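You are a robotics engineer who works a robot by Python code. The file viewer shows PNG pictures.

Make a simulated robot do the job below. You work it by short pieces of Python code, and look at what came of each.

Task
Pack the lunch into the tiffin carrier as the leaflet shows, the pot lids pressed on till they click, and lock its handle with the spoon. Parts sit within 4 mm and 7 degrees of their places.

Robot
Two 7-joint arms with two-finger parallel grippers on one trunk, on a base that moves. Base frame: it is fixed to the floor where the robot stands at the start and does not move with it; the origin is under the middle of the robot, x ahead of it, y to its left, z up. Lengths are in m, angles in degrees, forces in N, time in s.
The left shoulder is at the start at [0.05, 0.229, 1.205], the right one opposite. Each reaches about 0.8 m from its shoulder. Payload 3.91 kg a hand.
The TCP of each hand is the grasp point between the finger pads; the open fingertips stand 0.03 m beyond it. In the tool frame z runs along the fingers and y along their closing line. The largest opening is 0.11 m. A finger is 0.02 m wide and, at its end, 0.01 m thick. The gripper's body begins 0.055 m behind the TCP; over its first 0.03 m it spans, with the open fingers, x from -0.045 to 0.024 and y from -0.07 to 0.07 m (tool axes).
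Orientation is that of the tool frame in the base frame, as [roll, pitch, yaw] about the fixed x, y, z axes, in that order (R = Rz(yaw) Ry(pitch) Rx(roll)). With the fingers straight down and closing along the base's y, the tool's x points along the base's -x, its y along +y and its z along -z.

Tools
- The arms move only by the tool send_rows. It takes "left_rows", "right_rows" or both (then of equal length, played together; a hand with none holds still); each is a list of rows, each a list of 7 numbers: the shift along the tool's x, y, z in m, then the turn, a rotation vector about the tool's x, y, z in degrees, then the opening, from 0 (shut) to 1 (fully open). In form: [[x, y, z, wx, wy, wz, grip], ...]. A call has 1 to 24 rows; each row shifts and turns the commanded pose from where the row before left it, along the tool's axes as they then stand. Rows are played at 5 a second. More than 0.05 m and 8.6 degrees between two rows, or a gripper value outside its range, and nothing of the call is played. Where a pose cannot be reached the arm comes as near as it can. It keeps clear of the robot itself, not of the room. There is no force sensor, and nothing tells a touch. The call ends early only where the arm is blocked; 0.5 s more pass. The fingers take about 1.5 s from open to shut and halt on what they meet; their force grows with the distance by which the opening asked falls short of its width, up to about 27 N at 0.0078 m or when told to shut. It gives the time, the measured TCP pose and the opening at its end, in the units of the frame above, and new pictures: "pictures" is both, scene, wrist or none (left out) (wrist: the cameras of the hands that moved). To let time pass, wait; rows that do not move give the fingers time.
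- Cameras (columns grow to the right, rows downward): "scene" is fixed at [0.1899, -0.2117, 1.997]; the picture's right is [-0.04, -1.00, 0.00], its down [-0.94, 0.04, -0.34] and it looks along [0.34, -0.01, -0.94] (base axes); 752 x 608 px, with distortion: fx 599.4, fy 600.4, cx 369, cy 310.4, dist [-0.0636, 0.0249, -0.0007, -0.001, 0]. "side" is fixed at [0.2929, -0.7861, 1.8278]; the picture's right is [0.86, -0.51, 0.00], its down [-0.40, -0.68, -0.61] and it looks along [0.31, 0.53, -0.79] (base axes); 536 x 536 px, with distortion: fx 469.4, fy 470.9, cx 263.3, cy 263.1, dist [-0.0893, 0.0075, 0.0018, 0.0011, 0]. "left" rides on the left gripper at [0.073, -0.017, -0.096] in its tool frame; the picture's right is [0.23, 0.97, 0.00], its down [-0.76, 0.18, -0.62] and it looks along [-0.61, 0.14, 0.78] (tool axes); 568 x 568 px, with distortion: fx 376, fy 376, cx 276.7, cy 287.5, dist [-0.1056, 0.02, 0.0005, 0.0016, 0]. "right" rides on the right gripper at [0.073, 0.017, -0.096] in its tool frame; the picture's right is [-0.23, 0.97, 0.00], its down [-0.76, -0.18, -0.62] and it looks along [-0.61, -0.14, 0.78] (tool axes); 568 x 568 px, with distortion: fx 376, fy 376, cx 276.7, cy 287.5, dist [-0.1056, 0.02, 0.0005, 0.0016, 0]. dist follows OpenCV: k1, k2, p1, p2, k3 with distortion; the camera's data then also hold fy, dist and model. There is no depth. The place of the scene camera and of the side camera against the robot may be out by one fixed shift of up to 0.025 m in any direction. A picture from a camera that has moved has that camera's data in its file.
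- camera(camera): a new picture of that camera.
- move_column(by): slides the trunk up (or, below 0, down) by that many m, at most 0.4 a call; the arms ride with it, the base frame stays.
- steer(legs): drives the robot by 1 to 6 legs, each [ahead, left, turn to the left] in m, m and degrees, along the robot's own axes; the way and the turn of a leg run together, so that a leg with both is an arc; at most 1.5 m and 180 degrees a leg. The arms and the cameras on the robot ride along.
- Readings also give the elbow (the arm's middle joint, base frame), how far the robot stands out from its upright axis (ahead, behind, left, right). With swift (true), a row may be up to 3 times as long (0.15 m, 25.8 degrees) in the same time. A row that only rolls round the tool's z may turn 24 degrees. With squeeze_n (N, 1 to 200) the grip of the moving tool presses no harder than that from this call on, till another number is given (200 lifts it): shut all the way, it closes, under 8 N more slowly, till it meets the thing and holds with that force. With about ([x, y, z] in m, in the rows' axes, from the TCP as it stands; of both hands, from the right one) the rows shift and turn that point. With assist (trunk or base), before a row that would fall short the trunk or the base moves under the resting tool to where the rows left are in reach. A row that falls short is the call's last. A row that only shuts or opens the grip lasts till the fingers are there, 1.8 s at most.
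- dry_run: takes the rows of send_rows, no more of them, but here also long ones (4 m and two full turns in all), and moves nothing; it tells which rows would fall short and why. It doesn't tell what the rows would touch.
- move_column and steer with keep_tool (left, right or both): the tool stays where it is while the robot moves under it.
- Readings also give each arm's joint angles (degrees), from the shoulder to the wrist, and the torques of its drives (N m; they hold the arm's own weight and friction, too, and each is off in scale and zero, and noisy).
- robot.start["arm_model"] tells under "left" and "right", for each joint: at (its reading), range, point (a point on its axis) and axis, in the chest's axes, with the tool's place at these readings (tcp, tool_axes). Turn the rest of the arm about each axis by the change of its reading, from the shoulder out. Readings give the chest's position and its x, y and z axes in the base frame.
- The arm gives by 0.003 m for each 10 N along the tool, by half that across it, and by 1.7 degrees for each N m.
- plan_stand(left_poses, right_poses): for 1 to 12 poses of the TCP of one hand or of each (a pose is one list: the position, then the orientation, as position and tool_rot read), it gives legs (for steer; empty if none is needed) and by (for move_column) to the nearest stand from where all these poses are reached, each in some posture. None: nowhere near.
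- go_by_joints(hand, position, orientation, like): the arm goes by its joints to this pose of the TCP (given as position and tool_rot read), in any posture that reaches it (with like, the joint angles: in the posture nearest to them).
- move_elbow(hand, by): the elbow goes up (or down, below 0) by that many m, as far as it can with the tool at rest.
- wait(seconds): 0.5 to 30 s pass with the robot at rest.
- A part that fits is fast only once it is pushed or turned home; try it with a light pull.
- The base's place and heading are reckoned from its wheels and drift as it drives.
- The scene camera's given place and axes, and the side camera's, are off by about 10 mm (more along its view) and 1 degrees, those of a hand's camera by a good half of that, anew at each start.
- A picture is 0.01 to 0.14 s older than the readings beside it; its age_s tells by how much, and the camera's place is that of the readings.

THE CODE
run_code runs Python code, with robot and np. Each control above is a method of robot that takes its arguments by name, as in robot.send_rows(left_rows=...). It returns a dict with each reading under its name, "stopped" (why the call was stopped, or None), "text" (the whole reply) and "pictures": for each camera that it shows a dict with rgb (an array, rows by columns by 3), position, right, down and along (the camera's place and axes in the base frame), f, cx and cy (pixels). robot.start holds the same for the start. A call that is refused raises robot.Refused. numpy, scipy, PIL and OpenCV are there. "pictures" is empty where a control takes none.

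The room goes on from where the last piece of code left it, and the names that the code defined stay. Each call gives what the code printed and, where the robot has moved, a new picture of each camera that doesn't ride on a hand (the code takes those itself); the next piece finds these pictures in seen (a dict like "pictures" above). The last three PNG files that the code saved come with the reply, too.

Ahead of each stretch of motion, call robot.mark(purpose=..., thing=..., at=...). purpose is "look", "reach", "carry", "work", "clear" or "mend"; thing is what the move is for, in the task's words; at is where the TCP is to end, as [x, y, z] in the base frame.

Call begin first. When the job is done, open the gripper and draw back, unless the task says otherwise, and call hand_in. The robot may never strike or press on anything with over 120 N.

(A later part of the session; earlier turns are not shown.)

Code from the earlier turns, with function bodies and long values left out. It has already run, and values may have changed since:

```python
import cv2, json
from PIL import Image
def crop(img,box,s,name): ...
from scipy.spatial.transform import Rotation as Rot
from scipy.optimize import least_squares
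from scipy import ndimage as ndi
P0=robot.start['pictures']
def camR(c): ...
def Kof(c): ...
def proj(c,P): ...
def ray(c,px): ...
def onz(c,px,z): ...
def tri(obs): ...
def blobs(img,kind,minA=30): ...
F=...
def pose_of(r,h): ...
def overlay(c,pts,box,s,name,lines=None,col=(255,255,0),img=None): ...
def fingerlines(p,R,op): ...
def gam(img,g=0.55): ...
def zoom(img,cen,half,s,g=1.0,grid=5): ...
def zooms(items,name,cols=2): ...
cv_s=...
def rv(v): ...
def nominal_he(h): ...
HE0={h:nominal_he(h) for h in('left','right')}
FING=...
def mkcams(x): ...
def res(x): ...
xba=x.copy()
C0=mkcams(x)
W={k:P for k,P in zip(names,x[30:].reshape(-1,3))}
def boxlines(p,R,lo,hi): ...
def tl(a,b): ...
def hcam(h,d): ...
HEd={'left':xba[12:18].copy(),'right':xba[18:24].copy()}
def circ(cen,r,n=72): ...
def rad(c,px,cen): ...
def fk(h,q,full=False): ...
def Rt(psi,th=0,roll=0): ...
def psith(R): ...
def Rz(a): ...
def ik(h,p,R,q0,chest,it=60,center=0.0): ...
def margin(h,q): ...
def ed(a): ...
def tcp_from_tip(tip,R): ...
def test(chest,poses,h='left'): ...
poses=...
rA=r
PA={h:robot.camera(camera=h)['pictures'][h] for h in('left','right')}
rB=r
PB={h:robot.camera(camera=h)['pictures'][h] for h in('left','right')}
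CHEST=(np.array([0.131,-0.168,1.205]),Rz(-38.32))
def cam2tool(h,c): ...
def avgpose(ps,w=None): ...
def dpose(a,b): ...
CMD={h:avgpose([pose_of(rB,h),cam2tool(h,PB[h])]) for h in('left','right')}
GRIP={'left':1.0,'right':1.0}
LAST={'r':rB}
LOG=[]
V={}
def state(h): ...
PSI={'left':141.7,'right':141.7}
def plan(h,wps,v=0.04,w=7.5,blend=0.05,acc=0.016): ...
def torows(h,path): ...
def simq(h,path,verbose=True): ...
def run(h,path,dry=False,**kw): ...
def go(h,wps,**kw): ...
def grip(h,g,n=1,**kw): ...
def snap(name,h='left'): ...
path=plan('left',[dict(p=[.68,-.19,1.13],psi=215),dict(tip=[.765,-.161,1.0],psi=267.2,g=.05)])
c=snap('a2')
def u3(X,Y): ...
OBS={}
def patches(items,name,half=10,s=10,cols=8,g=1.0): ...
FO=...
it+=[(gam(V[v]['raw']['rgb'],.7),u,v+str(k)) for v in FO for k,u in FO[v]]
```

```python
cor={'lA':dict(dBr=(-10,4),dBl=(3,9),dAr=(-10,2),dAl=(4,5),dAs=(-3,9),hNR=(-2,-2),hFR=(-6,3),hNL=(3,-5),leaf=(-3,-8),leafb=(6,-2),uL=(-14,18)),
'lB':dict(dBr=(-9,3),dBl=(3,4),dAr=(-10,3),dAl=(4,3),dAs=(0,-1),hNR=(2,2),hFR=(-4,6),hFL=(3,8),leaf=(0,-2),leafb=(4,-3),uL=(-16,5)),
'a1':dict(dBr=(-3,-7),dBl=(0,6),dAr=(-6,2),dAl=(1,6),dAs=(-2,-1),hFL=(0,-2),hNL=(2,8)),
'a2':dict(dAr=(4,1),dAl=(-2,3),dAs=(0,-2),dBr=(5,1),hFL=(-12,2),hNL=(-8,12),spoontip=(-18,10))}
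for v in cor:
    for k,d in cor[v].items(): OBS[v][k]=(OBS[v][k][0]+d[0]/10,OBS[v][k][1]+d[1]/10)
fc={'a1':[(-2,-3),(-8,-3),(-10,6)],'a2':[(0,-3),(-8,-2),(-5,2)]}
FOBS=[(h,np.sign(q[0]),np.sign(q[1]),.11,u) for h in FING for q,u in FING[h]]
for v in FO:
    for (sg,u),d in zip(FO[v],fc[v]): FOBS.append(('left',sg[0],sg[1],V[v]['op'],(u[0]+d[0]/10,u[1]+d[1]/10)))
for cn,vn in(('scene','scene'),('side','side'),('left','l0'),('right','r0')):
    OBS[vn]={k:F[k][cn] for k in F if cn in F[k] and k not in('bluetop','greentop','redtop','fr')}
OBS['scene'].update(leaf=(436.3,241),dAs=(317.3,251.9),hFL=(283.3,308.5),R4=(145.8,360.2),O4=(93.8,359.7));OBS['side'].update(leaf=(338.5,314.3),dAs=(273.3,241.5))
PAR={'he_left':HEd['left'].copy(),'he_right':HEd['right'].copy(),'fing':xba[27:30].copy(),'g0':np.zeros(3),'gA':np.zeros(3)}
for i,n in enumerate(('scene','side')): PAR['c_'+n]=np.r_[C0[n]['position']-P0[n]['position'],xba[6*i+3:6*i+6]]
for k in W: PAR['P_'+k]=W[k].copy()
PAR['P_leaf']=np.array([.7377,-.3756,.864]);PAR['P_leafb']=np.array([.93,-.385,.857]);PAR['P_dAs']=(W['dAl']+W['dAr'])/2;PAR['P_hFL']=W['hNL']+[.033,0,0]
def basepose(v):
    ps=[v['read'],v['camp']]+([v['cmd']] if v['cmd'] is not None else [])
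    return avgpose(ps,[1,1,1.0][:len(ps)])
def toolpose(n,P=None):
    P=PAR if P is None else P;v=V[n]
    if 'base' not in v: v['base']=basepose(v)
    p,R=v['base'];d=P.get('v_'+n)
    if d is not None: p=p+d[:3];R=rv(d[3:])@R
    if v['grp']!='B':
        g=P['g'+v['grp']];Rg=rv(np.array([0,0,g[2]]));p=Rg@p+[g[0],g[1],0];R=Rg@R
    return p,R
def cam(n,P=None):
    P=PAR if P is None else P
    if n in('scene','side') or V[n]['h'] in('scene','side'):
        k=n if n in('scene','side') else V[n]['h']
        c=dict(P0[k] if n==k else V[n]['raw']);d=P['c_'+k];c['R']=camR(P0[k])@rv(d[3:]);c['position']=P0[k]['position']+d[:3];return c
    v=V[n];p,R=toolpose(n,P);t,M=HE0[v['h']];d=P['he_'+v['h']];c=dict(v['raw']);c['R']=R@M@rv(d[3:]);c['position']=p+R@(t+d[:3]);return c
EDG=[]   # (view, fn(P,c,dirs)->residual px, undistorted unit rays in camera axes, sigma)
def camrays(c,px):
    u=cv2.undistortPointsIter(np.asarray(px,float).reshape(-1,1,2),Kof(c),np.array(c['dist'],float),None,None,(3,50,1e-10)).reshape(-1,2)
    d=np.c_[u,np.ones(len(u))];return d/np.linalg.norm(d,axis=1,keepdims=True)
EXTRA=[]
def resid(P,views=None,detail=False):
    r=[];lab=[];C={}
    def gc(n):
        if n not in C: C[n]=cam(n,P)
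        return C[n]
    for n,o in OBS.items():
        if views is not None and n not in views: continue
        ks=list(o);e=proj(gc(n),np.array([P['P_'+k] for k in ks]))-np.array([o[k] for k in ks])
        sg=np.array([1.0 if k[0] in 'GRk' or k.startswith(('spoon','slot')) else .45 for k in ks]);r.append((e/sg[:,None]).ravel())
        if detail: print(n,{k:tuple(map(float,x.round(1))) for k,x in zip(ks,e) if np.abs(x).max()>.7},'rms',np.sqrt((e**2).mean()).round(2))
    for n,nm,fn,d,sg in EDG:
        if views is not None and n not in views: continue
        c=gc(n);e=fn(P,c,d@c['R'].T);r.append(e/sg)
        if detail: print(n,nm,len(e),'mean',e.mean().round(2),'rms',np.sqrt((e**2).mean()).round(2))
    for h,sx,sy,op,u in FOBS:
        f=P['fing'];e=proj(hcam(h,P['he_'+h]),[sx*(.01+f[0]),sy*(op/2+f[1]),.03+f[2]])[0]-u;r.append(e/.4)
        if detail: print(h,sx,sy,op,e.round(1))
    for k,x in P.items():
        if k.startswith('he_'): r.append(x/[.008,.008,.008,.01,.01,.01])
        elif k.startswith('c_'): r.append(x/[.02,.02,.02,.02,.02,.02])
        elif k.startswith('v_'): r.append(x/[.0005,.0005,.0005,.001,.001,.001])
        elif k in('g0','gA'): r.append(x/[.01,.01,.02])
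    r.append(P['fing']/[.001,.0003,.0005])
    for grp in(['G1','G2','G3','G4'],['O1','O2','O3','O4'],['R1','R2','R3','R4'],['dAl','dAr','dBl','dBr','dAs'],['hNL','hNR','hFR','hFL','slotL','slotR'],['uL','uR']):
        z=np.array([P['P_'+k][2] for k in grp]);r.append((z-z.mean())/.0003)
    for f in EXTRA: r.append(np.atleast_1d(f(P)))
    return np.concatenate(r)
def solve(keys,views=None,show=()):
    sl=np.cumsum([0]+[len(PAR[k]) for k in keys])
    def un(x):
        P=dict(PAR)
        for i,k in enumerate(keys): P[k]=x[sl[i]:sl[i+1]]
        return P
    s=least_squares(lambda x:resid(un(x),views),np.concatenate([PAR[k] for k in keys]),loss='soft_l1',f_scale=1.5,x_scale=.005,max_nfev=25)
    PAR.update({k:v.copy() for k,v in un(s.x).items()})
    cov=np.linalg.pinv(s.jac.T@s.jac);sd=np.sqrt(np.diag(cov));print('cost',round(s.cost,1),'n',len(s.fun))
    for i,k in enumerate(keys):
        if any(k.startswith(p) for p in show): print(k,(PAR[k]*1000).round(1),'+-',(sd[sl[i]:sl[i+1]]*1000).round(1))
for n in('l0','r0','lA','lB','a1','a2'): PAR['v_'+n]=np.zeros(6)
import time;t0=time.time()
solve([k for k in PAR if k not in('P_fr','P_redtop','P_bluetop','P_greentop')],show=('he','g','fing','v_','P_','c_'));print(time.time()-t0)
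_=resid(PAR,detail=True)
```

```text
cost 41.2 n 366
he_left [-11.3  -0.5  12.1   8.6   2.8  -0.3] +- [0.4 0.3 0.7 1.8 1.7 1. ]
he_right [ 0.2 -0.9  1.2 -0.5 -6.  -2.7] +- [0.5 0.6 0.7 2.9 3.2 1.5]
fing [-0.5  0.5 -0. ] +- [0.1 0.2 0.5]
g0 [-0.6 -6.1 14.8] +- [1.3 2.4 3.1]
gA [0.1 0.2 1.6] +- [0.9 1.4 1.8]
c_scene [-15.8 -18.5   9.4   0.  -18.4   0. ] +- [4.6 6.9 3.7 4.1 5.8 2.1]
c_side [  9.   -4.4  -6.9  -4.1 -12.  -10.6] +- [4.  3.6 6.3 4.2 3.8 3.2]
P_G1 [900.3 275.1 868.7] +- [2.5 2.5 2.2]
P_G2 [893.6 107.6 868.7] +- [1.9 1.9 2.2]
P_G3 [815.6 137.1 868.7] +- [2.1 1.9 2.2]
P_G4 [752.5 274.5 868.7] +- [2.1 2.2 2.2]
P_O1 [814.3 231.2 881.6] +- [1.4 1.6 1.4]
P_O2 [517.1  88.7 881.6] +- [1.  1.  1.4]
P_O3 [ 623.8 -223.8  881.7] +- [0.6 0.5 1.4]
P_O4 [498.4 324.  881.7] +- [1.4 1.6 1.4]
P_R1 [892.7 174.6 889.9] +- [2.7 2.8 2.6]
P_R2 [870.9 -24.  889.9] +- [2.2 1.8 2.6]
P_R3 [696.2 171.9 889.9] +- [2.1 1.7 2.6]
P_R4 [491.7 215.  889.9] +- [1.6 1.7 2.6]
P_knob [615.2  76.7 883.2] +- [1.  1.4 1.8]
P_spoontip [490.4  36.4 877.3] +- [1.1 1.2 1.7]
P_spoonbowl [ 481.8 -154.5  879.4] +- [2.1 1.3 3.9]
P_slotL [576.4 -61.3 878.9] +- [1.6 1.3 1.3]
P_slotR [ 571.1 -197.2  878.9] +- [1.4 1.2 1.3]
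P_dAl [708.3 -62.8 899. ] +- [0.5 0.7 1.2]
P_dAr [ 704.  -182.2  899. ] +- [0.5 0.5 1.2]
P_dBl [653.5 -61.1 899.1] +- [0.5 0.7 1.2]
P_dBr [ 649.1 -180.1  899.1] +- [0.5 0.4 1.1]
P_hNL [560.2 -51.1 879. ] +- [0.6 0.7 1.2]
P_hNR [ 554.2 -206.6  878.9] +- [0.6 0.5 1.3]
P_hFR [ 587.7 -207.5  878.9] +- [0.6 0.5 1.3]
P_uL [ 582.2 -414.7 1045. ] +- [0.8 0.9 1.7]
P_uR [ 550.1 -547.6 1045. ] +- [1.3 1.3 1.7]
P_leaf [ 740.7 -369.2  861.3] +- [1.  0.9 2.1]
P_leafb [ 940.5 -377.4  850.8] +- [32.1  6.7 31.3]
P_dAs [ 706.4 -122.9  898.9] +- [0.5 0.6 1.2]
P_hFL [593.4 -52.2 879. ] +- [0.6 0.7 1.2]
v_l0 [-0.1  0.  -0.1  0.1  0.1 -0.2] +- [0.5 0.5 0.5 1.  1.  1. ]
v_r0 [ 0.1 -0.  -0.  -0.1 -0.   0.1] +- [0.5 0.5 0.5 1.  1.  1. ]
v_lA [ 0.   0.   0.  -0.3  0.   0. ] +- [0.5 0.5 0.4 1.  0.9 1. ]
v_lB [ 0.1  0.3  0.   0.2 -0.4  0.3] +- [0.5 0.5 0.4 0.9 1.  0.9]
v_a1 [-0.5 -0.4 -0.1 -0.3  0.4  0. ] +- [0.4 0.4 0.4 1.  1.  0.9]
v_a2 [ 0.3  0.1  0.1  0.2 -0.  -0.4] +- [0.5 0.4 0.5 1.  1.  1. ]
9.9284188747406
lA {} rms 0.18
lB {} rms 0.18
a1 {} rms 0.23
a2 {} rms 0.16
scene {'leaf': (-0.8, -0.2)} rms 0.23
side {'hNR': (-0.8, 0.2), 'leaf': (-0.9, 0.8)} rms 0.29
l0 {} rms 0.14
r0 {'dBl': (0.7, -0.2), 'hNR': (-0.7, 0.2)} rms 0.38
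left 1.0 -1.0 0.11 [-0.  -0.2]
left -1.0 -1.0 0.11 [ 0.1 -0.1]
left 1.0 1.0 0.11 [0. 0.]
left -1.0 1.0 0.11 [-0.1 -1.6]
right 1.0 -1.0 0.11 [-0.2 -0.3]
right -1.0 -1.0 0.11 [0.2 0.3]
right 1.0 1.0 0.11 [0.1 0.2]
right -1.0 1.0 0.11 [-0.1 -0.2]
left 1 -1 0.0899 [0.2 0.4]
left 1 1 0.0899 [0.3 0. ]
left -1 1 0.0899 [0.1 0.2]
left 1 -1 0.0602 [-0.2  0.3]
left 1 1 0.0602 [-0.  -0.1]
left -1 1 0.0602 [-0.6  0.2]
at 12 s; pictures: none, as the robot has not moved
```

```python
def gripmask(n,grow=4):
    v=V[n];m=np.zeros(v['raw']['rgb'].shape[:2],np.uint8)
    if v['h'] in('scene','side'): return m>0
    c=hcam(v['h'],PAR['he_'+v['h']]);o=v['op']/2
    for s in(1,-1):
        for (y1,z0,z1,xx) in((.010,.03,-.0,.01),(.015,.003,-.045,.01),(.018,-.04,-.058,.012)):
            q=np.array([[x,s*(o+y),z] for x in(-xx,xx) for y in(0,y1) for z in np.linspace(z0,z1,6)])
            q=q[((q-c['position'])@c['R'])[:,2]>0.3*np.linalg.norm(q-c['position'],axis=1)]
            cv2.fillConvexPoly(m,cv2.convexHull(np.round(proj(c,q)).astype(np.int32)),1)
    a=np.array([[0,347],[284,381],[568,427],[568,568],[0,568]]) if v['h']=='left' else np.array([[0,413],[284,378],[568,331],[568,568],[0,568]])
    cv2.fillPoly(m,[a],1)
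    return ndi.binary_dilation(m>0,iterations=grow)
def rawof(n): return P0[n]['rgb'] if n in('scene','side') else V[n]['raw']['rgb']
def edges(n,curve,win=2.0,feat=None,pol=0,minG=4,mask=None,c=None):
    """curve: Nx3 ordered; returns subpixel edge points; pol=+1: feature rises along the normal (left of the curve's direction in the picture)"""
    c=cam(n) if c is None else c;img=rawof(n).astype(np.float32)
    if feat is not None: img=feat(img)[...,None]
    img=cv2.GaussianBlur(img,(0,0),.6).reshape(img.shape)
    u=proj(c,curve);t=np.gradient(u,axis=0);t/=np.linalg.norm(t,axis=1,keepdims=True)+1e-9;nn=np.c_[t[:,1],-t[:,0]]
    s=np.arange(-win-.5,win+.51,.25);out=[];H,Wd=img.shape[:2]
    gm=gripmask(n) if n in V else np.zeros((H,Wd),bool)
    if mask is not None: gm=gm|mask
    front=((curve-c['position'])@c['R'])[:,2]>0.55*np.linalg.norm(curve-c['position'],axis=1)
    for ui,ni,ti,f in zip(u,nn,t,front):
        if not f or not(win+2<ui[0]<Wd-win-3 and win+2<ui[1]<H-win-3) or gm[int(ui[1]),int(ui[0])]: continue
        pr=0
        for o in(-1,0,1):
            xy=ui+o*ti+s[:,None]*ni
            pr=pr+np.stack([ndi.map_coordinates(img[...,k],[xy[:,1],xy[:,0]],order=1) for k in range(img.shape[2])],1)/3
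        g=(pr[4:]-pr[:-4]);g=np.linalg.norm(g,axis=1) if pol==0 else pol*g[:,0]
        k=int(np.argmax(g))
        if k==0 or k==len(g)-1 or g[k]<minG: continue
        lo=max(0,k-3);hi=min(len(g),k+4);w=np.clip(g[lo:hi]-.8*g[k],0,None);out.append(ui+ni*np.average(s[2:-2][lo:hi],weights=w))
    return np.array(out).reshape(-1,2)
def arc(cen,r,a0=0,a1=360,n=60):
    a=np.radians(np.linspace(a0,a1,n));return np.asarray(cen,float)+np.c_[r*np.cos(a),r*np.sin(a),0*a]
def circ_res(get):
    def fn(P,c,d):
        cen,r=get(P);t=(cen[2]-c['position'][2])/d[:,2];q=c['position']+d*t[:,None]-cen;rr=np.hypot(q[:,0],q[:,1]);e=q/rr[:,None]
        tan=np.c_[-e[:,1],e[:,0],0*rr];nrm=np.cross(d,tan);nrm/=np.linalg.norm(nrm,axis=1,keepdims=True)
        return (rr-r)*np.abs((nrm*e).sum(1))/t*c['f']
    return fn
def sph_res(get):
    def fn(P,c,d):
        cen,r=get(P);w=cen-c['position'];D=np.linalg.norm(w);return (np.arccos(np.clip(d@w/D,-1,1))-np.arcsin(r/D))*c['f']
    return fn
def sph_curve(c,cen,r,n=48):
    w=cen-c['position'];D=np.linalg.norm(w);w=w/D;a=np.cross(w,[1,0,.1]);a/=np.linalg.norm(a);b=np.cross(w,a);t=np.linspace(0,2*np.pi,n)
    return cen-w*r*r/D+r*np.sqrt(1-r*r/D/D)*(np.cos(t)[:,None]*a+np.sin(t)[:,None]*b)
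EPX={}
def addE(n,nm,fn,px,sg=.6):
    global EDG
    EDG[:]=[e for e in EDG if not(e[0]==n and e[1]==nm)]
    if len(px)>=2: EDG.append((n,nm,fn,camrays(cam(n),px),sg*max(1,np.sqrt(len(px)/12))));EPX[n,nm]=np.array(px)
def show(n,lines,name,box=(0,0,568,420),s=3,pts=None,g=1,dots=True):
    c=cam(n);im=overlay(c,pts,box,s,None,lines,img=gam(c['rgb'],g) if g!=1 else None)
    if dots:
      for e in EDG:
        if e[0]==n:
            for u in EPX[n,e[1]]: cv2.circle(im,tuple(int(round(x)) for x in (u-box[:2]+.5)*s-.5),2,(255,0,0),-1)
    if name: Image.fromarray(im).save(name)
    return im
# red tier: hand-picked rim points first
PAR['red']=np.array([.828,-.158,.914]);PAR['tier_r']=np.array([.064,.0615])
ro=circ_res(lambda P:(P['red'],P['tier_r'][0]));ri=circ_res(lambda P:(P['red'],P['tier_r'][1]))
addE('a2','red_o',ro,[u3(*p) for p in[(75,300),(110,135),(215,5),(100,460),(200,610),(335,715),(590,752),(720,700),(815,580),(845,430)]])
addE('a2','red_i',ri,[u3(*p) for p in[(93,300),(128,142),(270,3),(113,450),(210,602),(340,705),(590,737),(710,688),(798,572),(822,430)]])
addE('a1','red_o',ro,[u3(*p) for p in[(455,820),(520,700),(660,665),(810,715),(870,840),(810,950),(680,997),(520,940)]])
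solve(['red','tier_r'],views=['a1','a2'],show=('red','tier'))
for it in range(2):
    for n in('a1','a2','lB','lA','scene'):
        addE(n,'red_o',ro,edges(n,arc(PAR['red'],PAR['tier_r'][0]),1.25))
        if n in('a1','a2'): addE(n,'red_i',ri,edges(n,arc(PAR['red'],PAR['tier_r'][1]),1.25))
    solve(['red','tier_r'],show=('red','tier'))
L=[arc(PAR['red'],r) for r in PAR['tier_r']]
a=show('a2',L,None,(0,0,300,270),4);b=show('a1',L,None,(140,190,300,340),7)
Image.fromarray(a).save('a.png');Image.fromarray(b).save('b.png')
crop(V['lB']['raw']['rgb'],(80,85,230,240),8,'c.png')
```

```text
cost 65.8 n 188
red [ 830.3 -156.9  914.1] +- [0.4 0.5 1.2]
tier_r [65.5 62.7] +- [0.4 0.5]
cost 53.9 n 514
red [ 830.5 -156.8  914. ] +- [0.2 0.2 0.4]
tier_r [65.2 62.1] +- [0.1 0.2]
cost 55.8 n 590
red [ 830.4 -156.8  914.3] +- [0.1 0.1 0.3]
tier_r [65.  61.7] +- [0.1 0.1]
at 12 s; pictures: a.png, b.png, c.png
```

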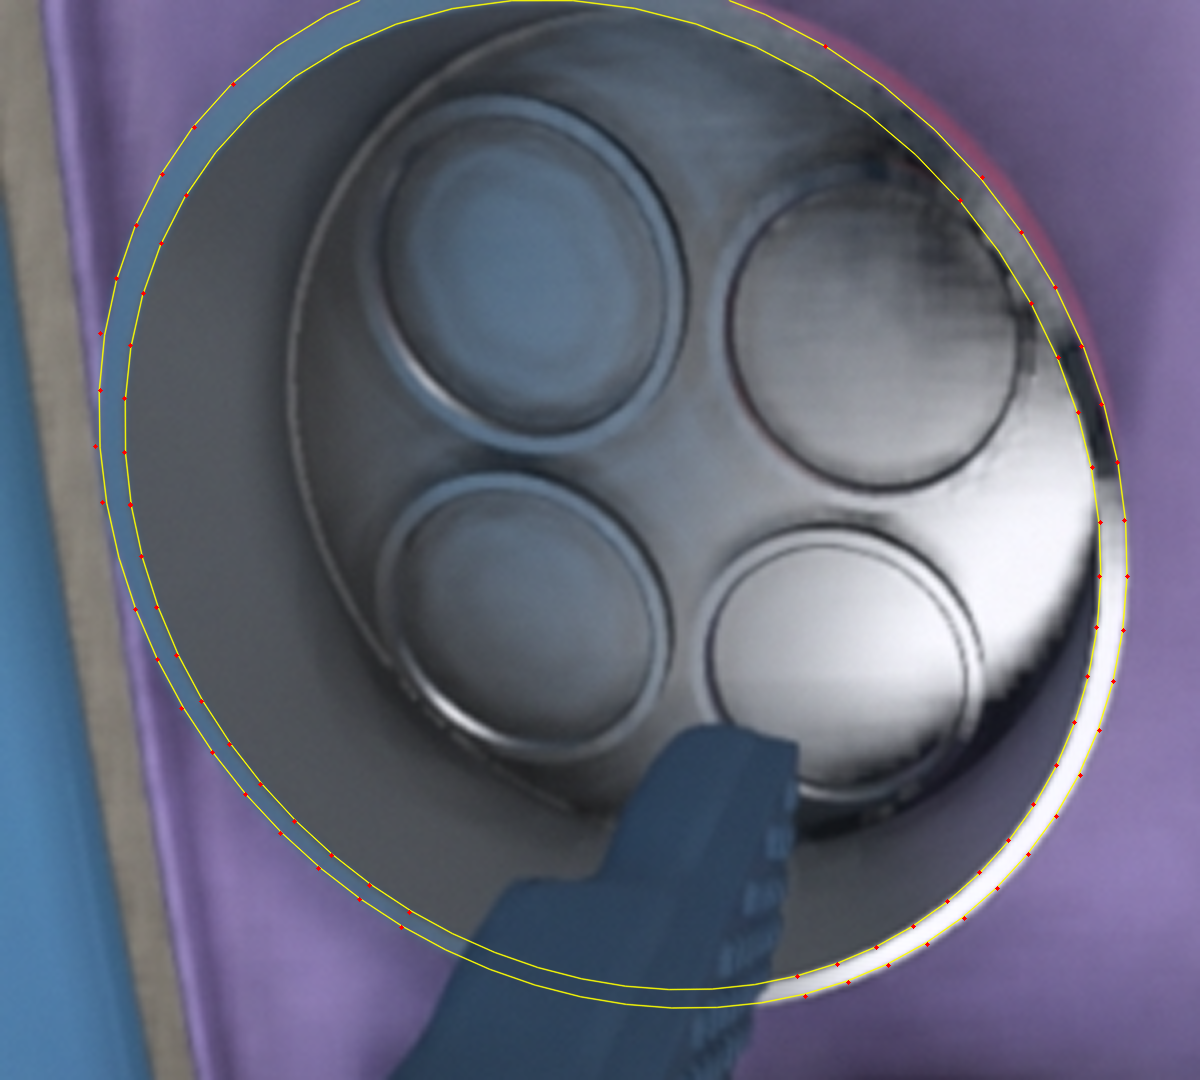

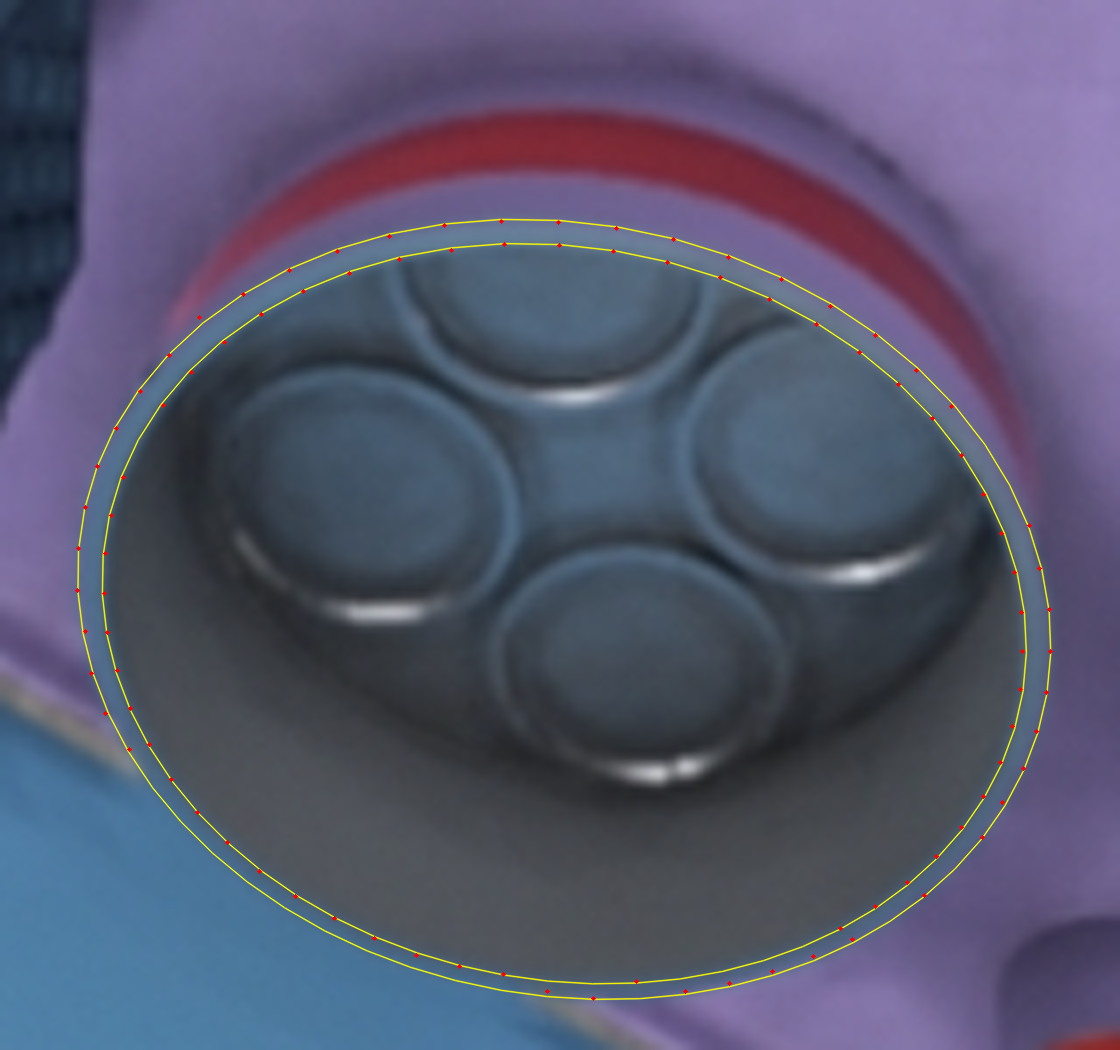

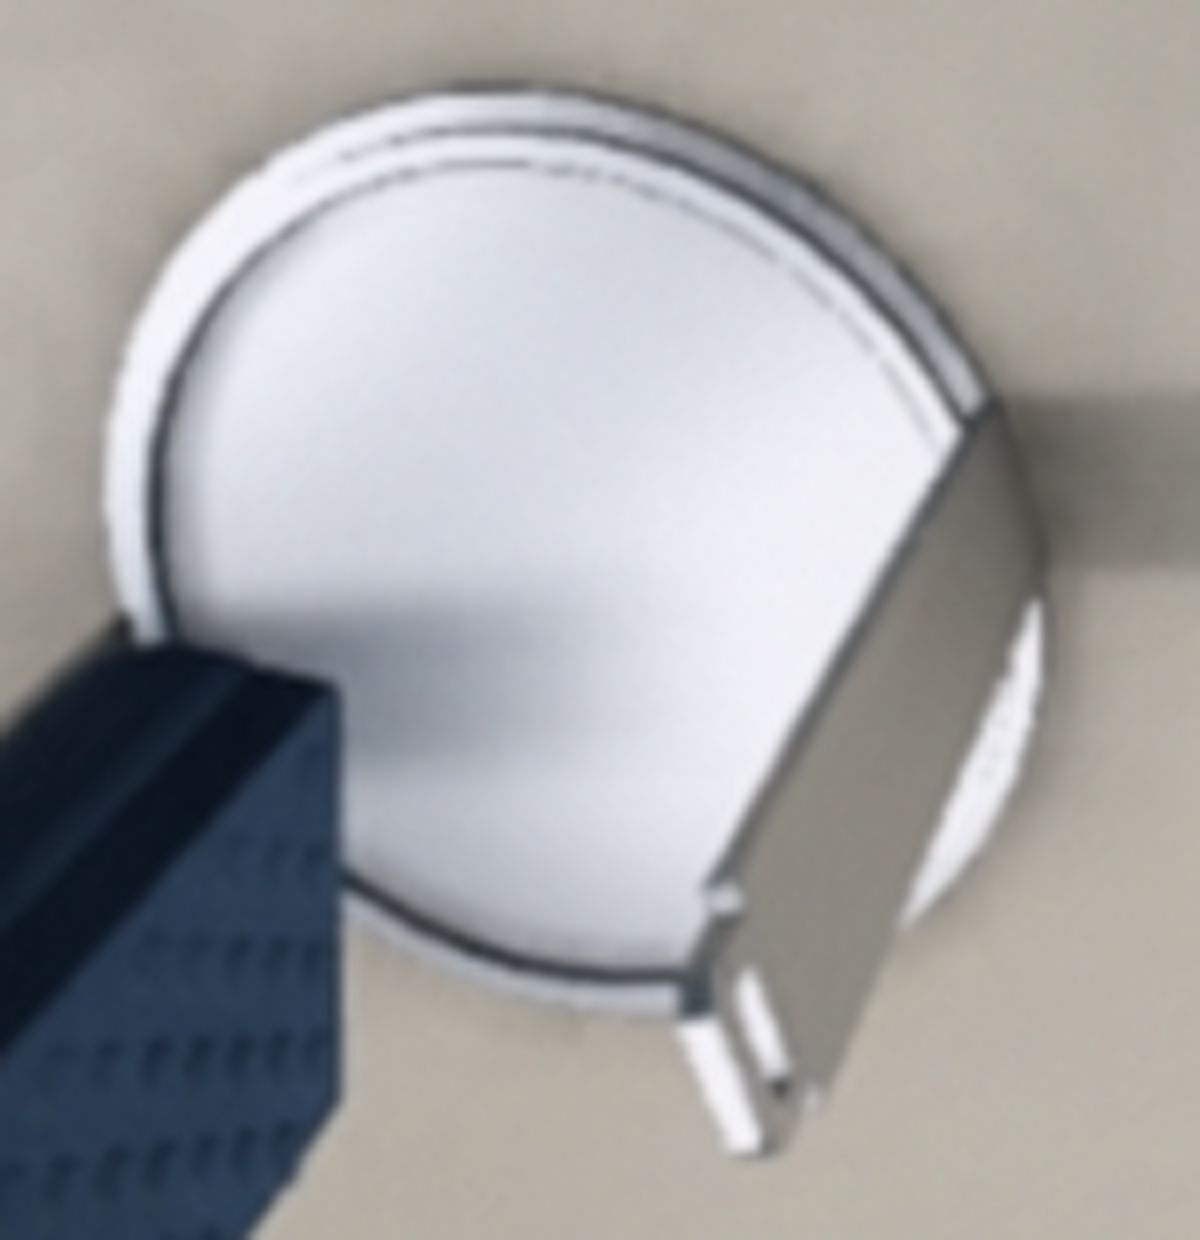

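```python
def uz(pts,box,s): return [((X+.5)/s-.5+box[0],(Y+.5)/s-.5+box[1]) for X,Y in pts]
PAR['rings']=np.array([.034,np.radians(-2.5),.870,.0205])
def ringc(P,k,key='red',g='rings'):
    rho,a,z,r=P[g];a=a+np.radians(k);return np.array([P[key][0]+rho*np.cos(a),P[key][1]+rho*np.sin(a),z]),r
RP={'a2':({-45:[(495,102),(600,130),(672,240),(672,340),(610,425),(540,445),(440,400),(378,300),(380,180)],-135:[(715,320),(745,220),(850,175),(1030,330),(990,445),(880,502),(770,450)],45:[(495,480),(610,525),(662,640),(620,728),(540,752),(440,705),(385,590),(420,510)],135:[(830,535),(940,580),(975,690),(930,770),(850,795),(702,660),(740,565)]},(0,0),4),
'a1':({-45:[(345,372),(470,425),(515,520),(470,592),(385,612),(245,548),(225,430)],-135:[(398,270),(450,360),(575,397),(670,360),(708,290)],135:[(685,450),(740,352),(750,555),(860,572),(940,535)],45:[(630,552),(520,595),(497,670),(560,750),(660,772),(770,720),(785,650),(720,575)]},(140,190),7)}
for n,(d,box,s) in RP.items():
    for k,pts in d.items(): addE(n,f'ring{k}',circ_res(lambda P,k=k:ringc(P,k)),uz(pts,box,s),1.0)
PAR['redfloor']=np.array([.866])
addE('a2','floor',circ_res(lambda P:(np.r_[P['red'][:2],P['redfloor']],P['tier_r'][1])),uz([(292,370),(340,180),(470,50),(330,560),(420,705),(560,800)],(0,0),4),1.)
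PAR['fr']=np.array([.566,-.481,.862]);PAR['fr_r']=np.array([.071,.066,.854])
fo=circ_res(lambda P:(P['fr'],P['fr_r'][0]));fi=circ_res(lambda P:(P['fr'],P['fr_r'][1]));fb=circ_res(lambda P:(np.r_[P['fr'][:2],P['fr_r'][2]],P['fr_r'][0]))
addE('lB','fr_i',fi,uz([(520,163),(360,190),(240,280),(165,400),(148,500),(165,630),(345,885),(500,965),(680,988),(760,235),(900,385)],(80,85),8))
addE('lB','fr_o',fo,uz([(520,128),(700,170),(850,275),(965,420),(130,610),(345,905),(500,990),(670,1015),(1040,620),(1020,770),(920,915)],(80,85),8))
addE('lB','fr_b',fb,uz([(520,88),(720,135),(880,255),(995,400)],(80,85),8))
addE('scene','fr_i',fi,[cv_s(*p) for p in[(290,229),(420,268),(512,430),(495,540),(410,622),(305,646),(170,600),(85,500),(130,295)]])
addE('side','fr_i',fi,[cv_s(*p) for p in[(1140,345),(1270,395),(1348,520),(1050,365),(965,450),(950,540),(1010,670),(1130,738)]])
addE('scene','fr_o',fo,[cv_s(*p) for p in[(290,208),(430,248),(533,410),(190,228)]])
addE('side','fr_o',fo,[cv_s(*p) for p in[(1150,322),(1290,380),(1378,530),(1345,655),(1000,370)]])
PAR['ball_r']=np.array([.0173])
orange=lambda im:im[...,0]-im[...,2]
for it in range(2):
  for k,vs in dict(O3=['lA','lB','a1','a2','r0','scene','side'],O2=['l0','scene','side'],O1=['l0','scene','side'],O4=['l0','side']).items():
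    for n in vs:
        addE(n,k,sph_res(lambda P,k=k:(P['P_'+k],P['ball_r'][0])),edges(n,sph_curve(cam(n),PAR['P_'+k],PAR['ball_r'][0],30),2,orange))
  solve(['ball_r','P_O1','P_O2','P_O3','P_O4','fr','fr_r','rings','redfloor'],show=())
EXTRA[:]=[lambda P:((P['P_uL']+P['P_uR'])/2-P['fr'])[:2]/.0005]
t0=time.time()
solve([k for k in PAR if k not in('P_fr','P_redtop','P_bluetop','P_greentop')],show=('he','fing','v_','P_u','P_O','P_d','fr','red','tier','rings','ball'));print(time.time()-t0)
_=resid(PAR,detail=True)
print('frame axis',np.degrees(np.arctan2(*(PAR['P_uL']-PAR['P_uR'])[1::-1])),np.linalg.norm(PAR['P_uL']-PAR['P_uR']),'ring yaw',np.degrees(PAR['rings'][1]))
```

```text
cost 135.6 n 1125
cost 139.8 n 1130
cost 129.6 n 1132
he_left [-11.1  -0.7  12.1   7.2   3.9  -0. ] +- [0.3 0.2 0.7 1.3 1.4 1. ]
he_right [ 0.3 -1.1  1.2 -0.9 -4.8 -2.2] +- [0.4 0.5 0.7 2.5 2.8 1.4]
fing [-0.5  0.6 -0. ] +- [0.1 0.2 0.5]
P_O1 [814.  232.4 882.1] +- [1.1 1.3 1.1]
P_O2 [516.9  88.5 882.1] +- [0.8 0.9 1.1]
P_O3 [ 624.1 -223.8  882.2] +- [0.4 0.4 1. ]
P_O4 [497.1 323.4 882.2] +- [1.2 1.4 1.1]
P_dAl [708.3 -62.8 899.6] +- [0.5 0.7 1. ]
P_dAr [ 704.1 -182.2  899.6] +- [0.5 0.5 1. ]
P_dBl [653.5 -61.1 899.7] +- [0.5 0.7 1.1]
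P_dBr [ 649.2 -180.1  899.6] +- [0.5 0.5 1. ]
P_uL [ 583.4 -415.7 1042.9] +- [0.7 0.8 1.4]
P_uR [ 552.9 -548.8 1042.8] +- [1.1 1.1 1.4]
P_dAs [ 706.4 -123.   899.5] +- [0.5 0.5 1. ]
v_l0 [-0.2  0.   0.1  0.2  0.1 -0.2] +- [0.5 0.5 0.5 1.  0.9 1. ]
v_r0 [ 0.2 -0.  -0.1  0.  -0.  -0. ] +- [0.5 0.5 0.5 1.  1.  1. ]
v_lA [-0.   0.  -0.1 -0.4 -0.   0. ] +- [0.5 0.5 0.4 1.  0.9 1. ]
v_lB [ 0.1  0.4  0.1  0.1 -0.2 -0. ] +- [0.5 0.5 0.4 0.9 0.9 0.8]
v_a1 [-0.5 -0.5 -0.1 -0.3  0.4  0.3] +- [0.4 0.4 0.3 0.9 0.9 0.8]
v_a2 [ 0.3  0.1  0.1  0.1  0.2 -0.4] +- [0.5 0.4 0.4 1.  1.  0.8]
red [ 830.2 -156.8  914.8] +- [0.6 0.5 1.1]
tier_r [64.8 61.5] +- [0.2 0.2]
rings [ 35.1 -13.5 871.9  22. ] +- [0.2 5.  1.3 0.2]
redfloor [867.8] +- [1.4]
fr [ 568.7 -482.6  862.8] +- [0.7 0.9 1.7]
fr_r [ 68.   62.7 848.5] +- [0.4 0.4 2.8]
ball_r [17.6] +- [0.1]
9.985763311386108
lA {} rms 0.19
lB {'hFL': (-0.7, -0.3)} rms 0.22
a1 {} rms 0.24
a2 {} rms 0.2
scene {'leaf': (-0.7, 0.0)} rms 0.24
side {'hNR': (-1.1, -0.0), 'uL': (0.0, 0.9), 'leaf': (-1.5, 0.8)} rms 0.37
l0 {} rms 0.18
r0 {'hNR': (-0.8, 0.2), 'hFR': (-0.8, 0.4)} rms 0.37
a1 red_o 44 mean -0.13 rms 0.29
a1 red_i 53 mean -0.08 rms 0.21
a2 red_o 40 mean 0.04 rms 0.29
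a2 red_i 37 mean 0.06 rms 0.19
lB red_o 16 mean -0.09 rms 0.2
lA red_o 16 mean 0.09 rms 0.21
scene red_o 18 mean 0.12 rms 0.48
a2 ring-45 9 mean 0.33 rms 0.74
a2 ring-135 7 mean 0.18 rms 0.81
a2 ring45 8 mean -0.11 rms 0.32
a2 ring135 7 mean -0.26 rms 0.65
a1 ring-45 7 mean -0.15 rms 0.46
a1 ring-135 5 mean -0.11 rms 0.22
a1 ring135 5 mean -0.22 rms 0.51
a1 ring45 8 mean 0.06 rms 0.45
a2 floor 6 mean 0.06 rms 0.51
lB fr_i 11 mean -0.15 rms 0.44
lB fr_o 11 mean -0.33 rms 0.97
lB fr_b 4 mean 0.09 rms 0.7
scene fr_i 9 mean 0.55 rms 0.93
side fr_i 8 mean -0.16 rms 0.69
scene fr_o 4 mean 0.44 rms 0.53
side fr_o 5 mean 0.6 rms 0.72
lA O3 30 mean 0.04 rms 0.33
lB O3 30 mean 0.11 rms 0.28
a1 O3 23 mean 0.36 rms 0.41
a2 O3 16 mean 0.38 rms 0.67
r0 O3 29 mean -0.1 rms 0.32
scene O3 30 mean -0.19 rms 0.38
side O3 30 mean -0.16 rms 0.18
l0 O2 30 mean 0.02 rms 0.14
scene O2 30 mean -0.2 rms 0.31
side O2 30 mean -0.25 rms 0.26
l0 O1 28 mean -0.43 rms 0.5
scene O1 30 mean -0.25 rms 0.3
side O1 30 mean -0.34 rms 0.36
l0 O4 30 mean -0.08 rms 0.26
side O4 30 mean -0.34 rms 0.36
left 1.0 -1.0 0.11 [-0.  -0.2]
left -1.0 -1.0 0.11 [ 0.1 -0.1]
left 1.0 1.0 0.11 [ 0. -0.]
left -1.0 1.0 0.11 [-0.2 -1.7]
right 1.0 -1.0 0.11 [-0.2 -0.3]
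right -1.0 -1.0 0.11 [0.2 0.4]
right 1.0 1.0 0.11 [0.1 0.2]
right -1.0 1.0 0.11 [-0.1 -0.2]
left 1 -1 0.0899 [0.2 0.4]
left 1 1 0.0899 [0.3 0. ]
left -1 1 0.0899 [0.1 0.2]
left 1 -1 0.0602 [-0.2  0.3]
left 1 1 0.0602 [ 0.1 -0.1]
left -1 1 0.0602 [-0.5  0.2]
frame axis 77.09482654653209 0.13658480595188183 ring yaw -0.7751545261411407
at 12 s; pictures: none, as the robot has not moved
```

```python
gp=np.r_[PAR['red'][:2],0]+0.0633*ed(179)+[0,0,0.889]
robot.mark(purpose='reach',thing='red tier',at=list(map(float,gp+[0,0,.03])))
go('left',[dict(tip=gp+[0,0,.05],psi=269,g=.03),dict(tip=gp,g=.024,v=.02)])
c=snap('a3');crop(c['rgb'],(0,0,568,420),2,'a.png')
for nm,fn,rr in(('red_o',ro,0),('red_i',ri,1)):
    px=edges('a3',arc(PAR['red'],PAR['tier_r'][rr],n=90),3);c=cam('a3');e=fn(PAR,c,camrays(c,px)@c['R'].T);print(nm,len(e),np.median(e).round(2),np.std(e).round(2))
show('a3',[arc(PAR['red'],r) for r in PAR['tier_r']],'a.png')
```

```text
t=13.1 read-cmd [-3.13 -6.15 25.1  -0.91 -1.52 -0.19] open 0.0231 q [101.4, 59.6, -120.8, 84.4, -82.2, 68.5, -31.0] chestz 1.2064 ["left joints allow a turn about the tool's z of: [140.0, -200.0]"]
a3 cam-cmd [-3.63 -6.31 24.87 -1.09 -1.32 -0.12]
red_o 6 0.09 1.46
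red_i 12 -0.71 1.41
at 13 s; pictures: scene, side, a.png
```

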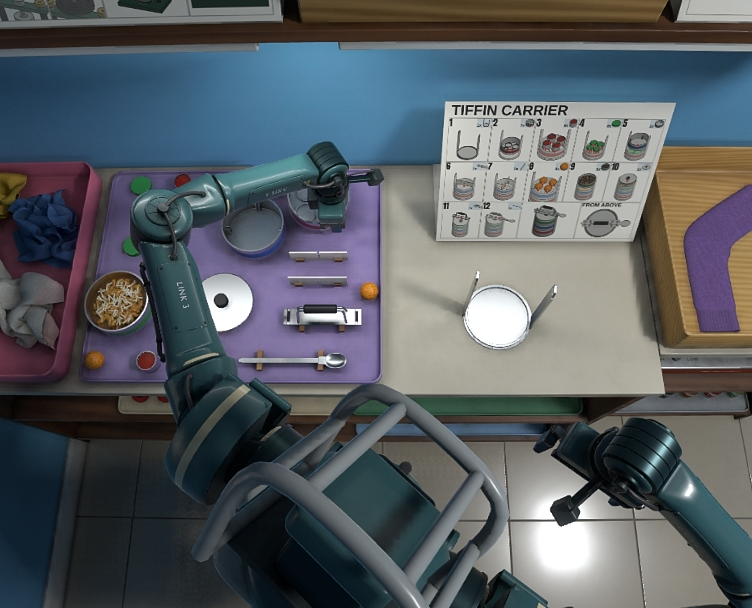

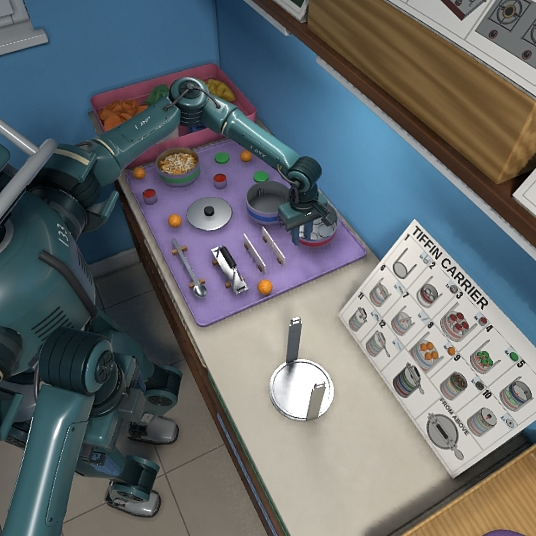

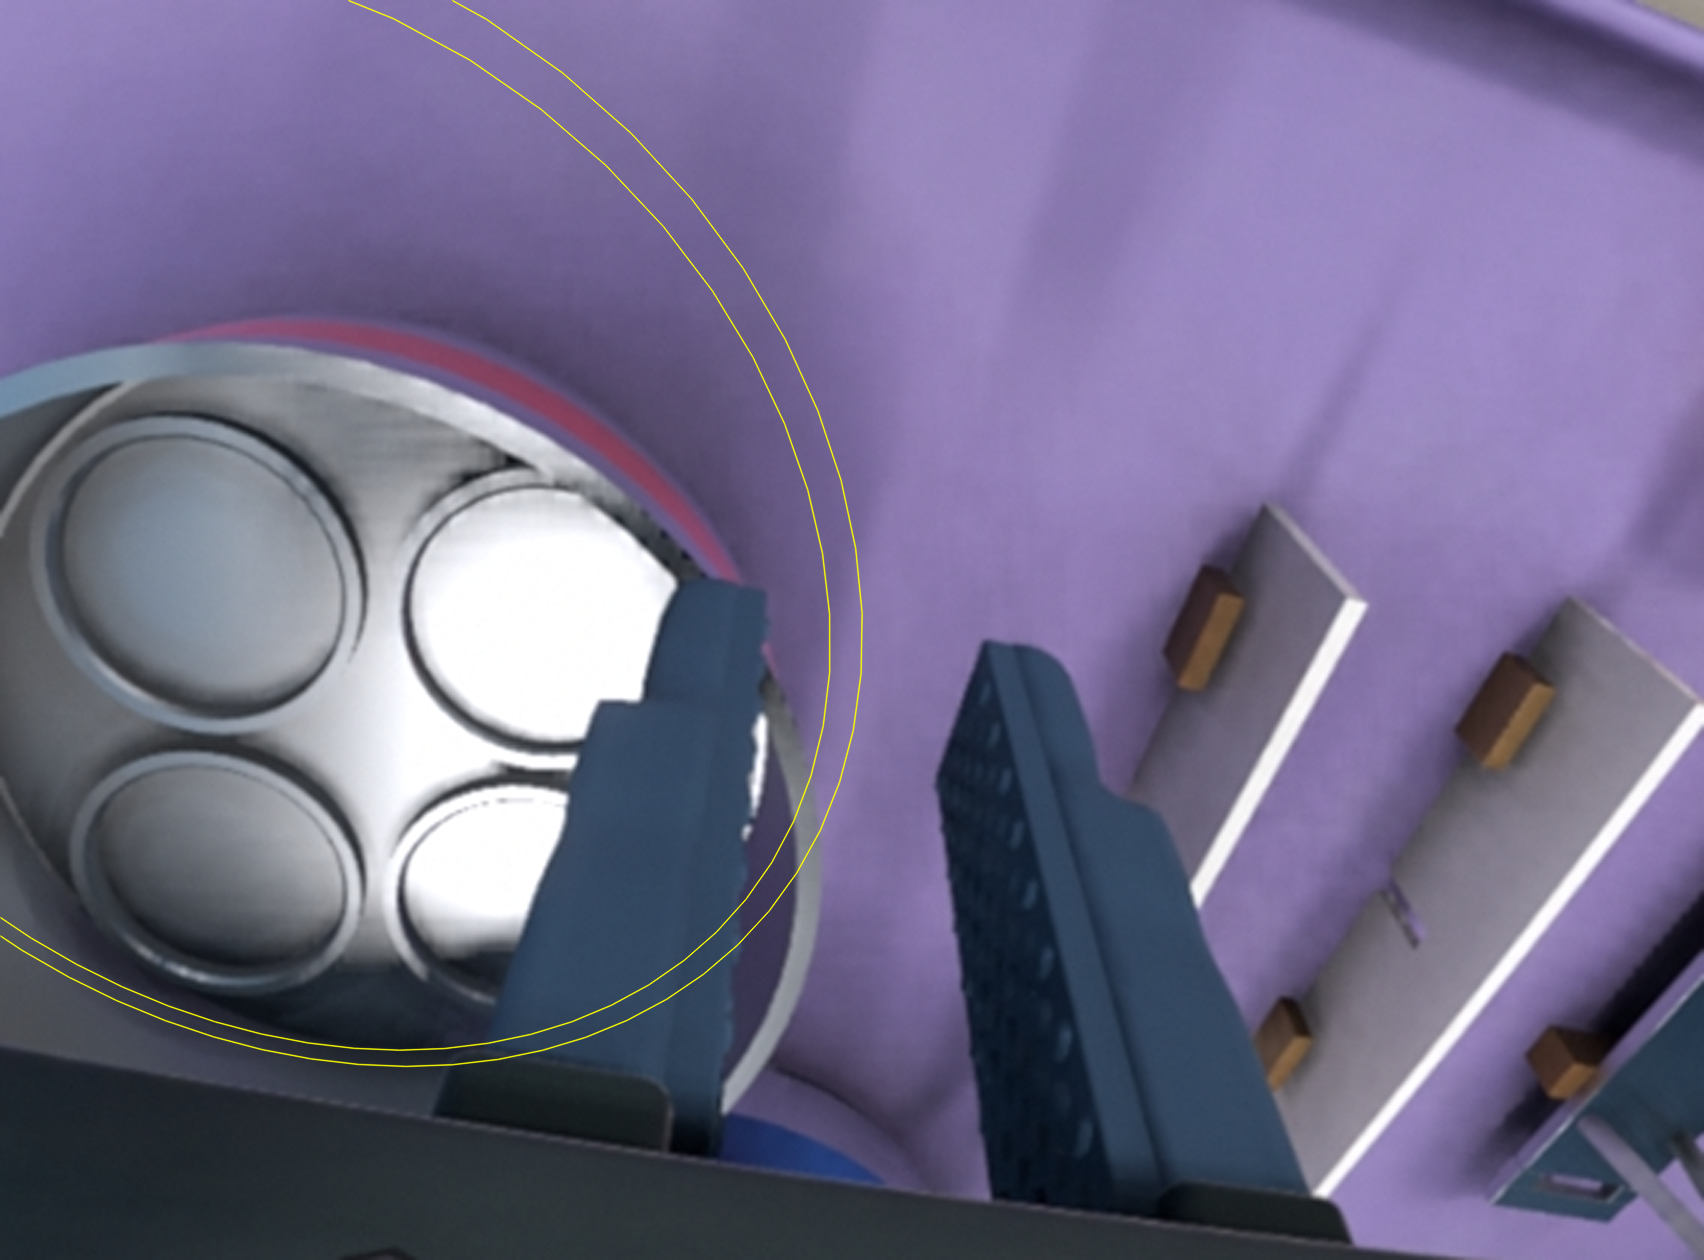

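```python
print(LAST['r']['text'])
print(LOG[-2][2]['left_joint torques'])
V['a3']['cmd']=None;V['a3'].pop('base',None)
c=cam('a3')
pts=[u3(*p) for p in[(0,378),(130,347),(250,340),(400,366),(520,420),(600,472),(815,800),(822,880),(800,1010),(740,1100)]]
q=onz(c,pts,0.9148);print(q.round(4))
def fitc(q,r=None):
    s=least_squares(lambda x:np.hypot(*(q[:,:2]-x[:2]).T)-(x[2] if r is None else r),np.r_[q[:,:2].mean(0)+[.02,0],.06]);return s.x.round(4),np.abs(s.fun).max().round(4)
print(fitc(q))
for k in('dAr','dBr','hFL'): print(k,proj(c,PAR['P_'+k])[0]*3+1)
print(plan.__doc__)
cs=dict(cam('scene'),rgb=seen['scene']['rgb']);cd=dict(cam('side'),rgb=seen['side']['rgb'])
p,R=toolpose('a3');L=[arc(PAR['red'],.065)]+fingerlines(p,R,.023)
Image.fromarray(np.hstack([overlay(cs,None,(270,150,390,270),7,None,L,img=gam(cs['rgb'],.7)),overlay(cd,None,(260,160,380,280),7,None,L,img=gam(cd['rgb'],.7))])).save('b.png')
```

```text
time_s: 13.1
left_position: [0.7638, -0.1618, 0.9441]
left_tool_rot: [-178.5, -0.9, -91.2]
left_opening: 0.0231
left_joint angles: [101.4, 59.6, -120.8, 84.4, -82.2, 68.5, -31.0]
left_joint torques: [-6.52, 2.76, -8.12, -3.84, -1.71, -1.52, 0.14]
left_elbow: [0.6056, 0.0775, 1.2305]
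right_position: [0.2349, -0.5021, 1.1846]
right_tool_rot: [179.7, 0.3, 141.7]
right_opening: 0.11
right_joint angles: [96.1, 51.1, -58.0, 129.1, -61.8, 114.9, -94.5]
right_joint torques: [8.71, -0.96, 4.16, -2.32, 0.1, 0.08, 0.0]
right_elbow: [0.0446, -0.6903, 1.24]
left joints allow a turn about the tool's z of: [140.0, -200.0]
trunk travel left (down, up): [-0.425, 0.078]
robot x, y, heading: [0.1306, -0.1733, -38.4]
stands out: [0.572, 0.295, 0.55, 0.532]
chest position: [0.1243, -0.1686, 1.2064]
chest axes: [[0.7845, -0.6202, 0.0052], [0.6201, 0.7845, 0.0042], [-0.0067, -0.0001, 1.0]]
[10.68, -1.33, 5.39, -1.82, 0.08, -0.49, 0.22]
[[ 0.859  -0.1803  0.9148]
 [ 0.8442 -0.1858  0.9148]
 [ 0.8316 -0.1885  0.9148]
 [ 0.8164 -0.1887  0.9148]
 [ 0.8041 -0.1856  0.9148]
 [ 0.7955 -0.1819  0.9148]
 [ 0.7658 -0.1471  0.9148]
 [ 0.7624 -0.1352  0.9148]
 [ 0.7607 -0.1118  0.9148]
 [ 0.7659 -0.091   0.9148]]
(array([ 0.827 , -0.1215,  0.0673]), np.float64(0.0012))
dAr [1363.68541204  595.47468668]
dBr [1711.80407599  702.9539292 ]
hFL [1490.95472034 1202.50111624]
wps: dicts with p (TCP), psi, th, ro, g (opening in m), v (row step on the way to it), b (blend radius)
at 13 s; pictures: b.png
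```

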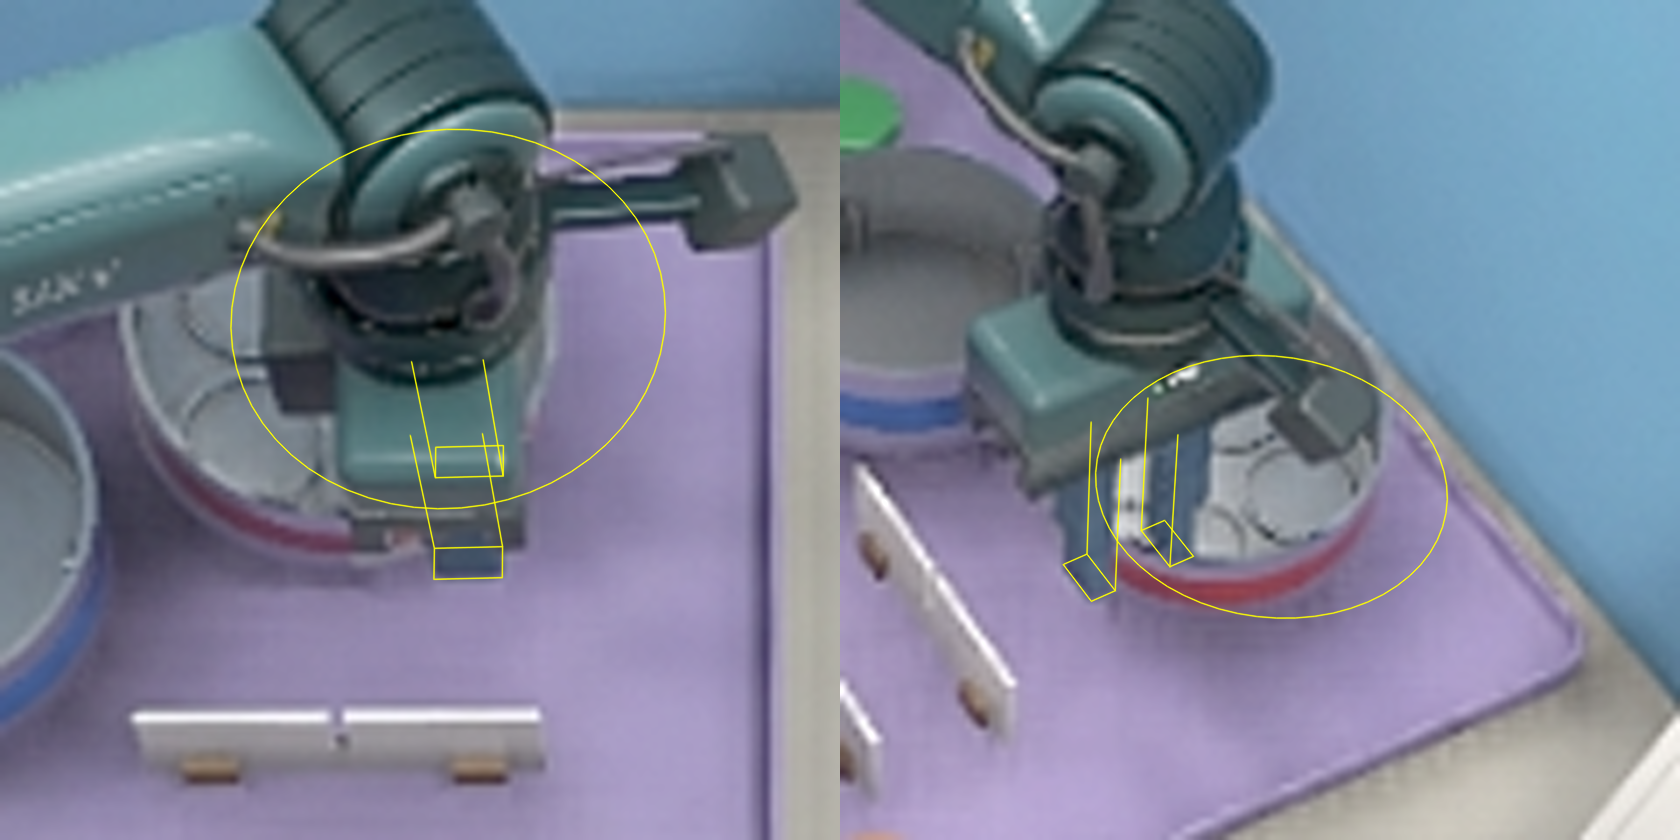

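```python
sv=(CMD['left'],GRIP['left'],PSI['left'])
CMD['left']=LOG[-2][1];GRIP['left']=.06/.11;PSI['left']=267.2
pp=plan('left',[dict(tip=gp+[0,0,.05],psi=269,g=.03),dict(tip=gp,g=.024,v=.02)])
np.set_printoptions(suppress=True,linewidth=160)
print(pp.round(4));print(np.array(torows('left',pp)).round(4))
CMD['left'],GRIP['left'],PSI['left']=sv
q=LAST['r']['left_joint angles'];tp,tR,pts,axs=fk('left',q,True)
J=np.vstack([np.cross(axs,tp-pts).T,axs.T]);dt=np.array(LAST['r']['left_joint torques'])-np.array(LOG[-2][2]['left_joint torques'])
print('force on hand',CHEST[1]@np.linalg.lstsq(J[:3].T,-dt,rcond=None)[0])
show('a3',[arc([.8262,-.123,.9148],r) for r in PAR['tier_r']],'a.png',(100,130,400,400),5,g=.8)
```

```text
[[  0.7656  -0.1594   1.0042 267.7521  -0.02    -0.0333   0.0508]
 [  0.7664  -0.1572   0.9773 268.4856  -0.02    -0.0333   0.0378]
 [  0.7668  -0.156    0.9522 268.8813  -0.02    -0.0333   0.0296]
 [  0.7669  -0.1557   0.932  268.9979  -0.02    -0.0333   0.0256]
 [  0.7669  -0.1556   0.919  269.      -0.02    -0.0333   0.024 ]]
[[-0.0017 -0.0005  0.0158 -0.0664  0.     -0.5521  0.4617]
 [-0.0022 -0.0007  0.0269  0.0003  0.0004 -0.7335  0.3439]
 [-0.0012 -0.0004  0.0251  0.0001  0.0002 -0.3957  0.2687]
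 [-0.0004 -0.0001  0.0202  0.      0.0001 -0.1166  0.2326]
 [-0.     -0.      0.013   0.      0.     -0.0021  0.2182]]
force on hand [-11.85469518  -2.92038343  44.01450393]
at 13 s; pictures: a.png
```

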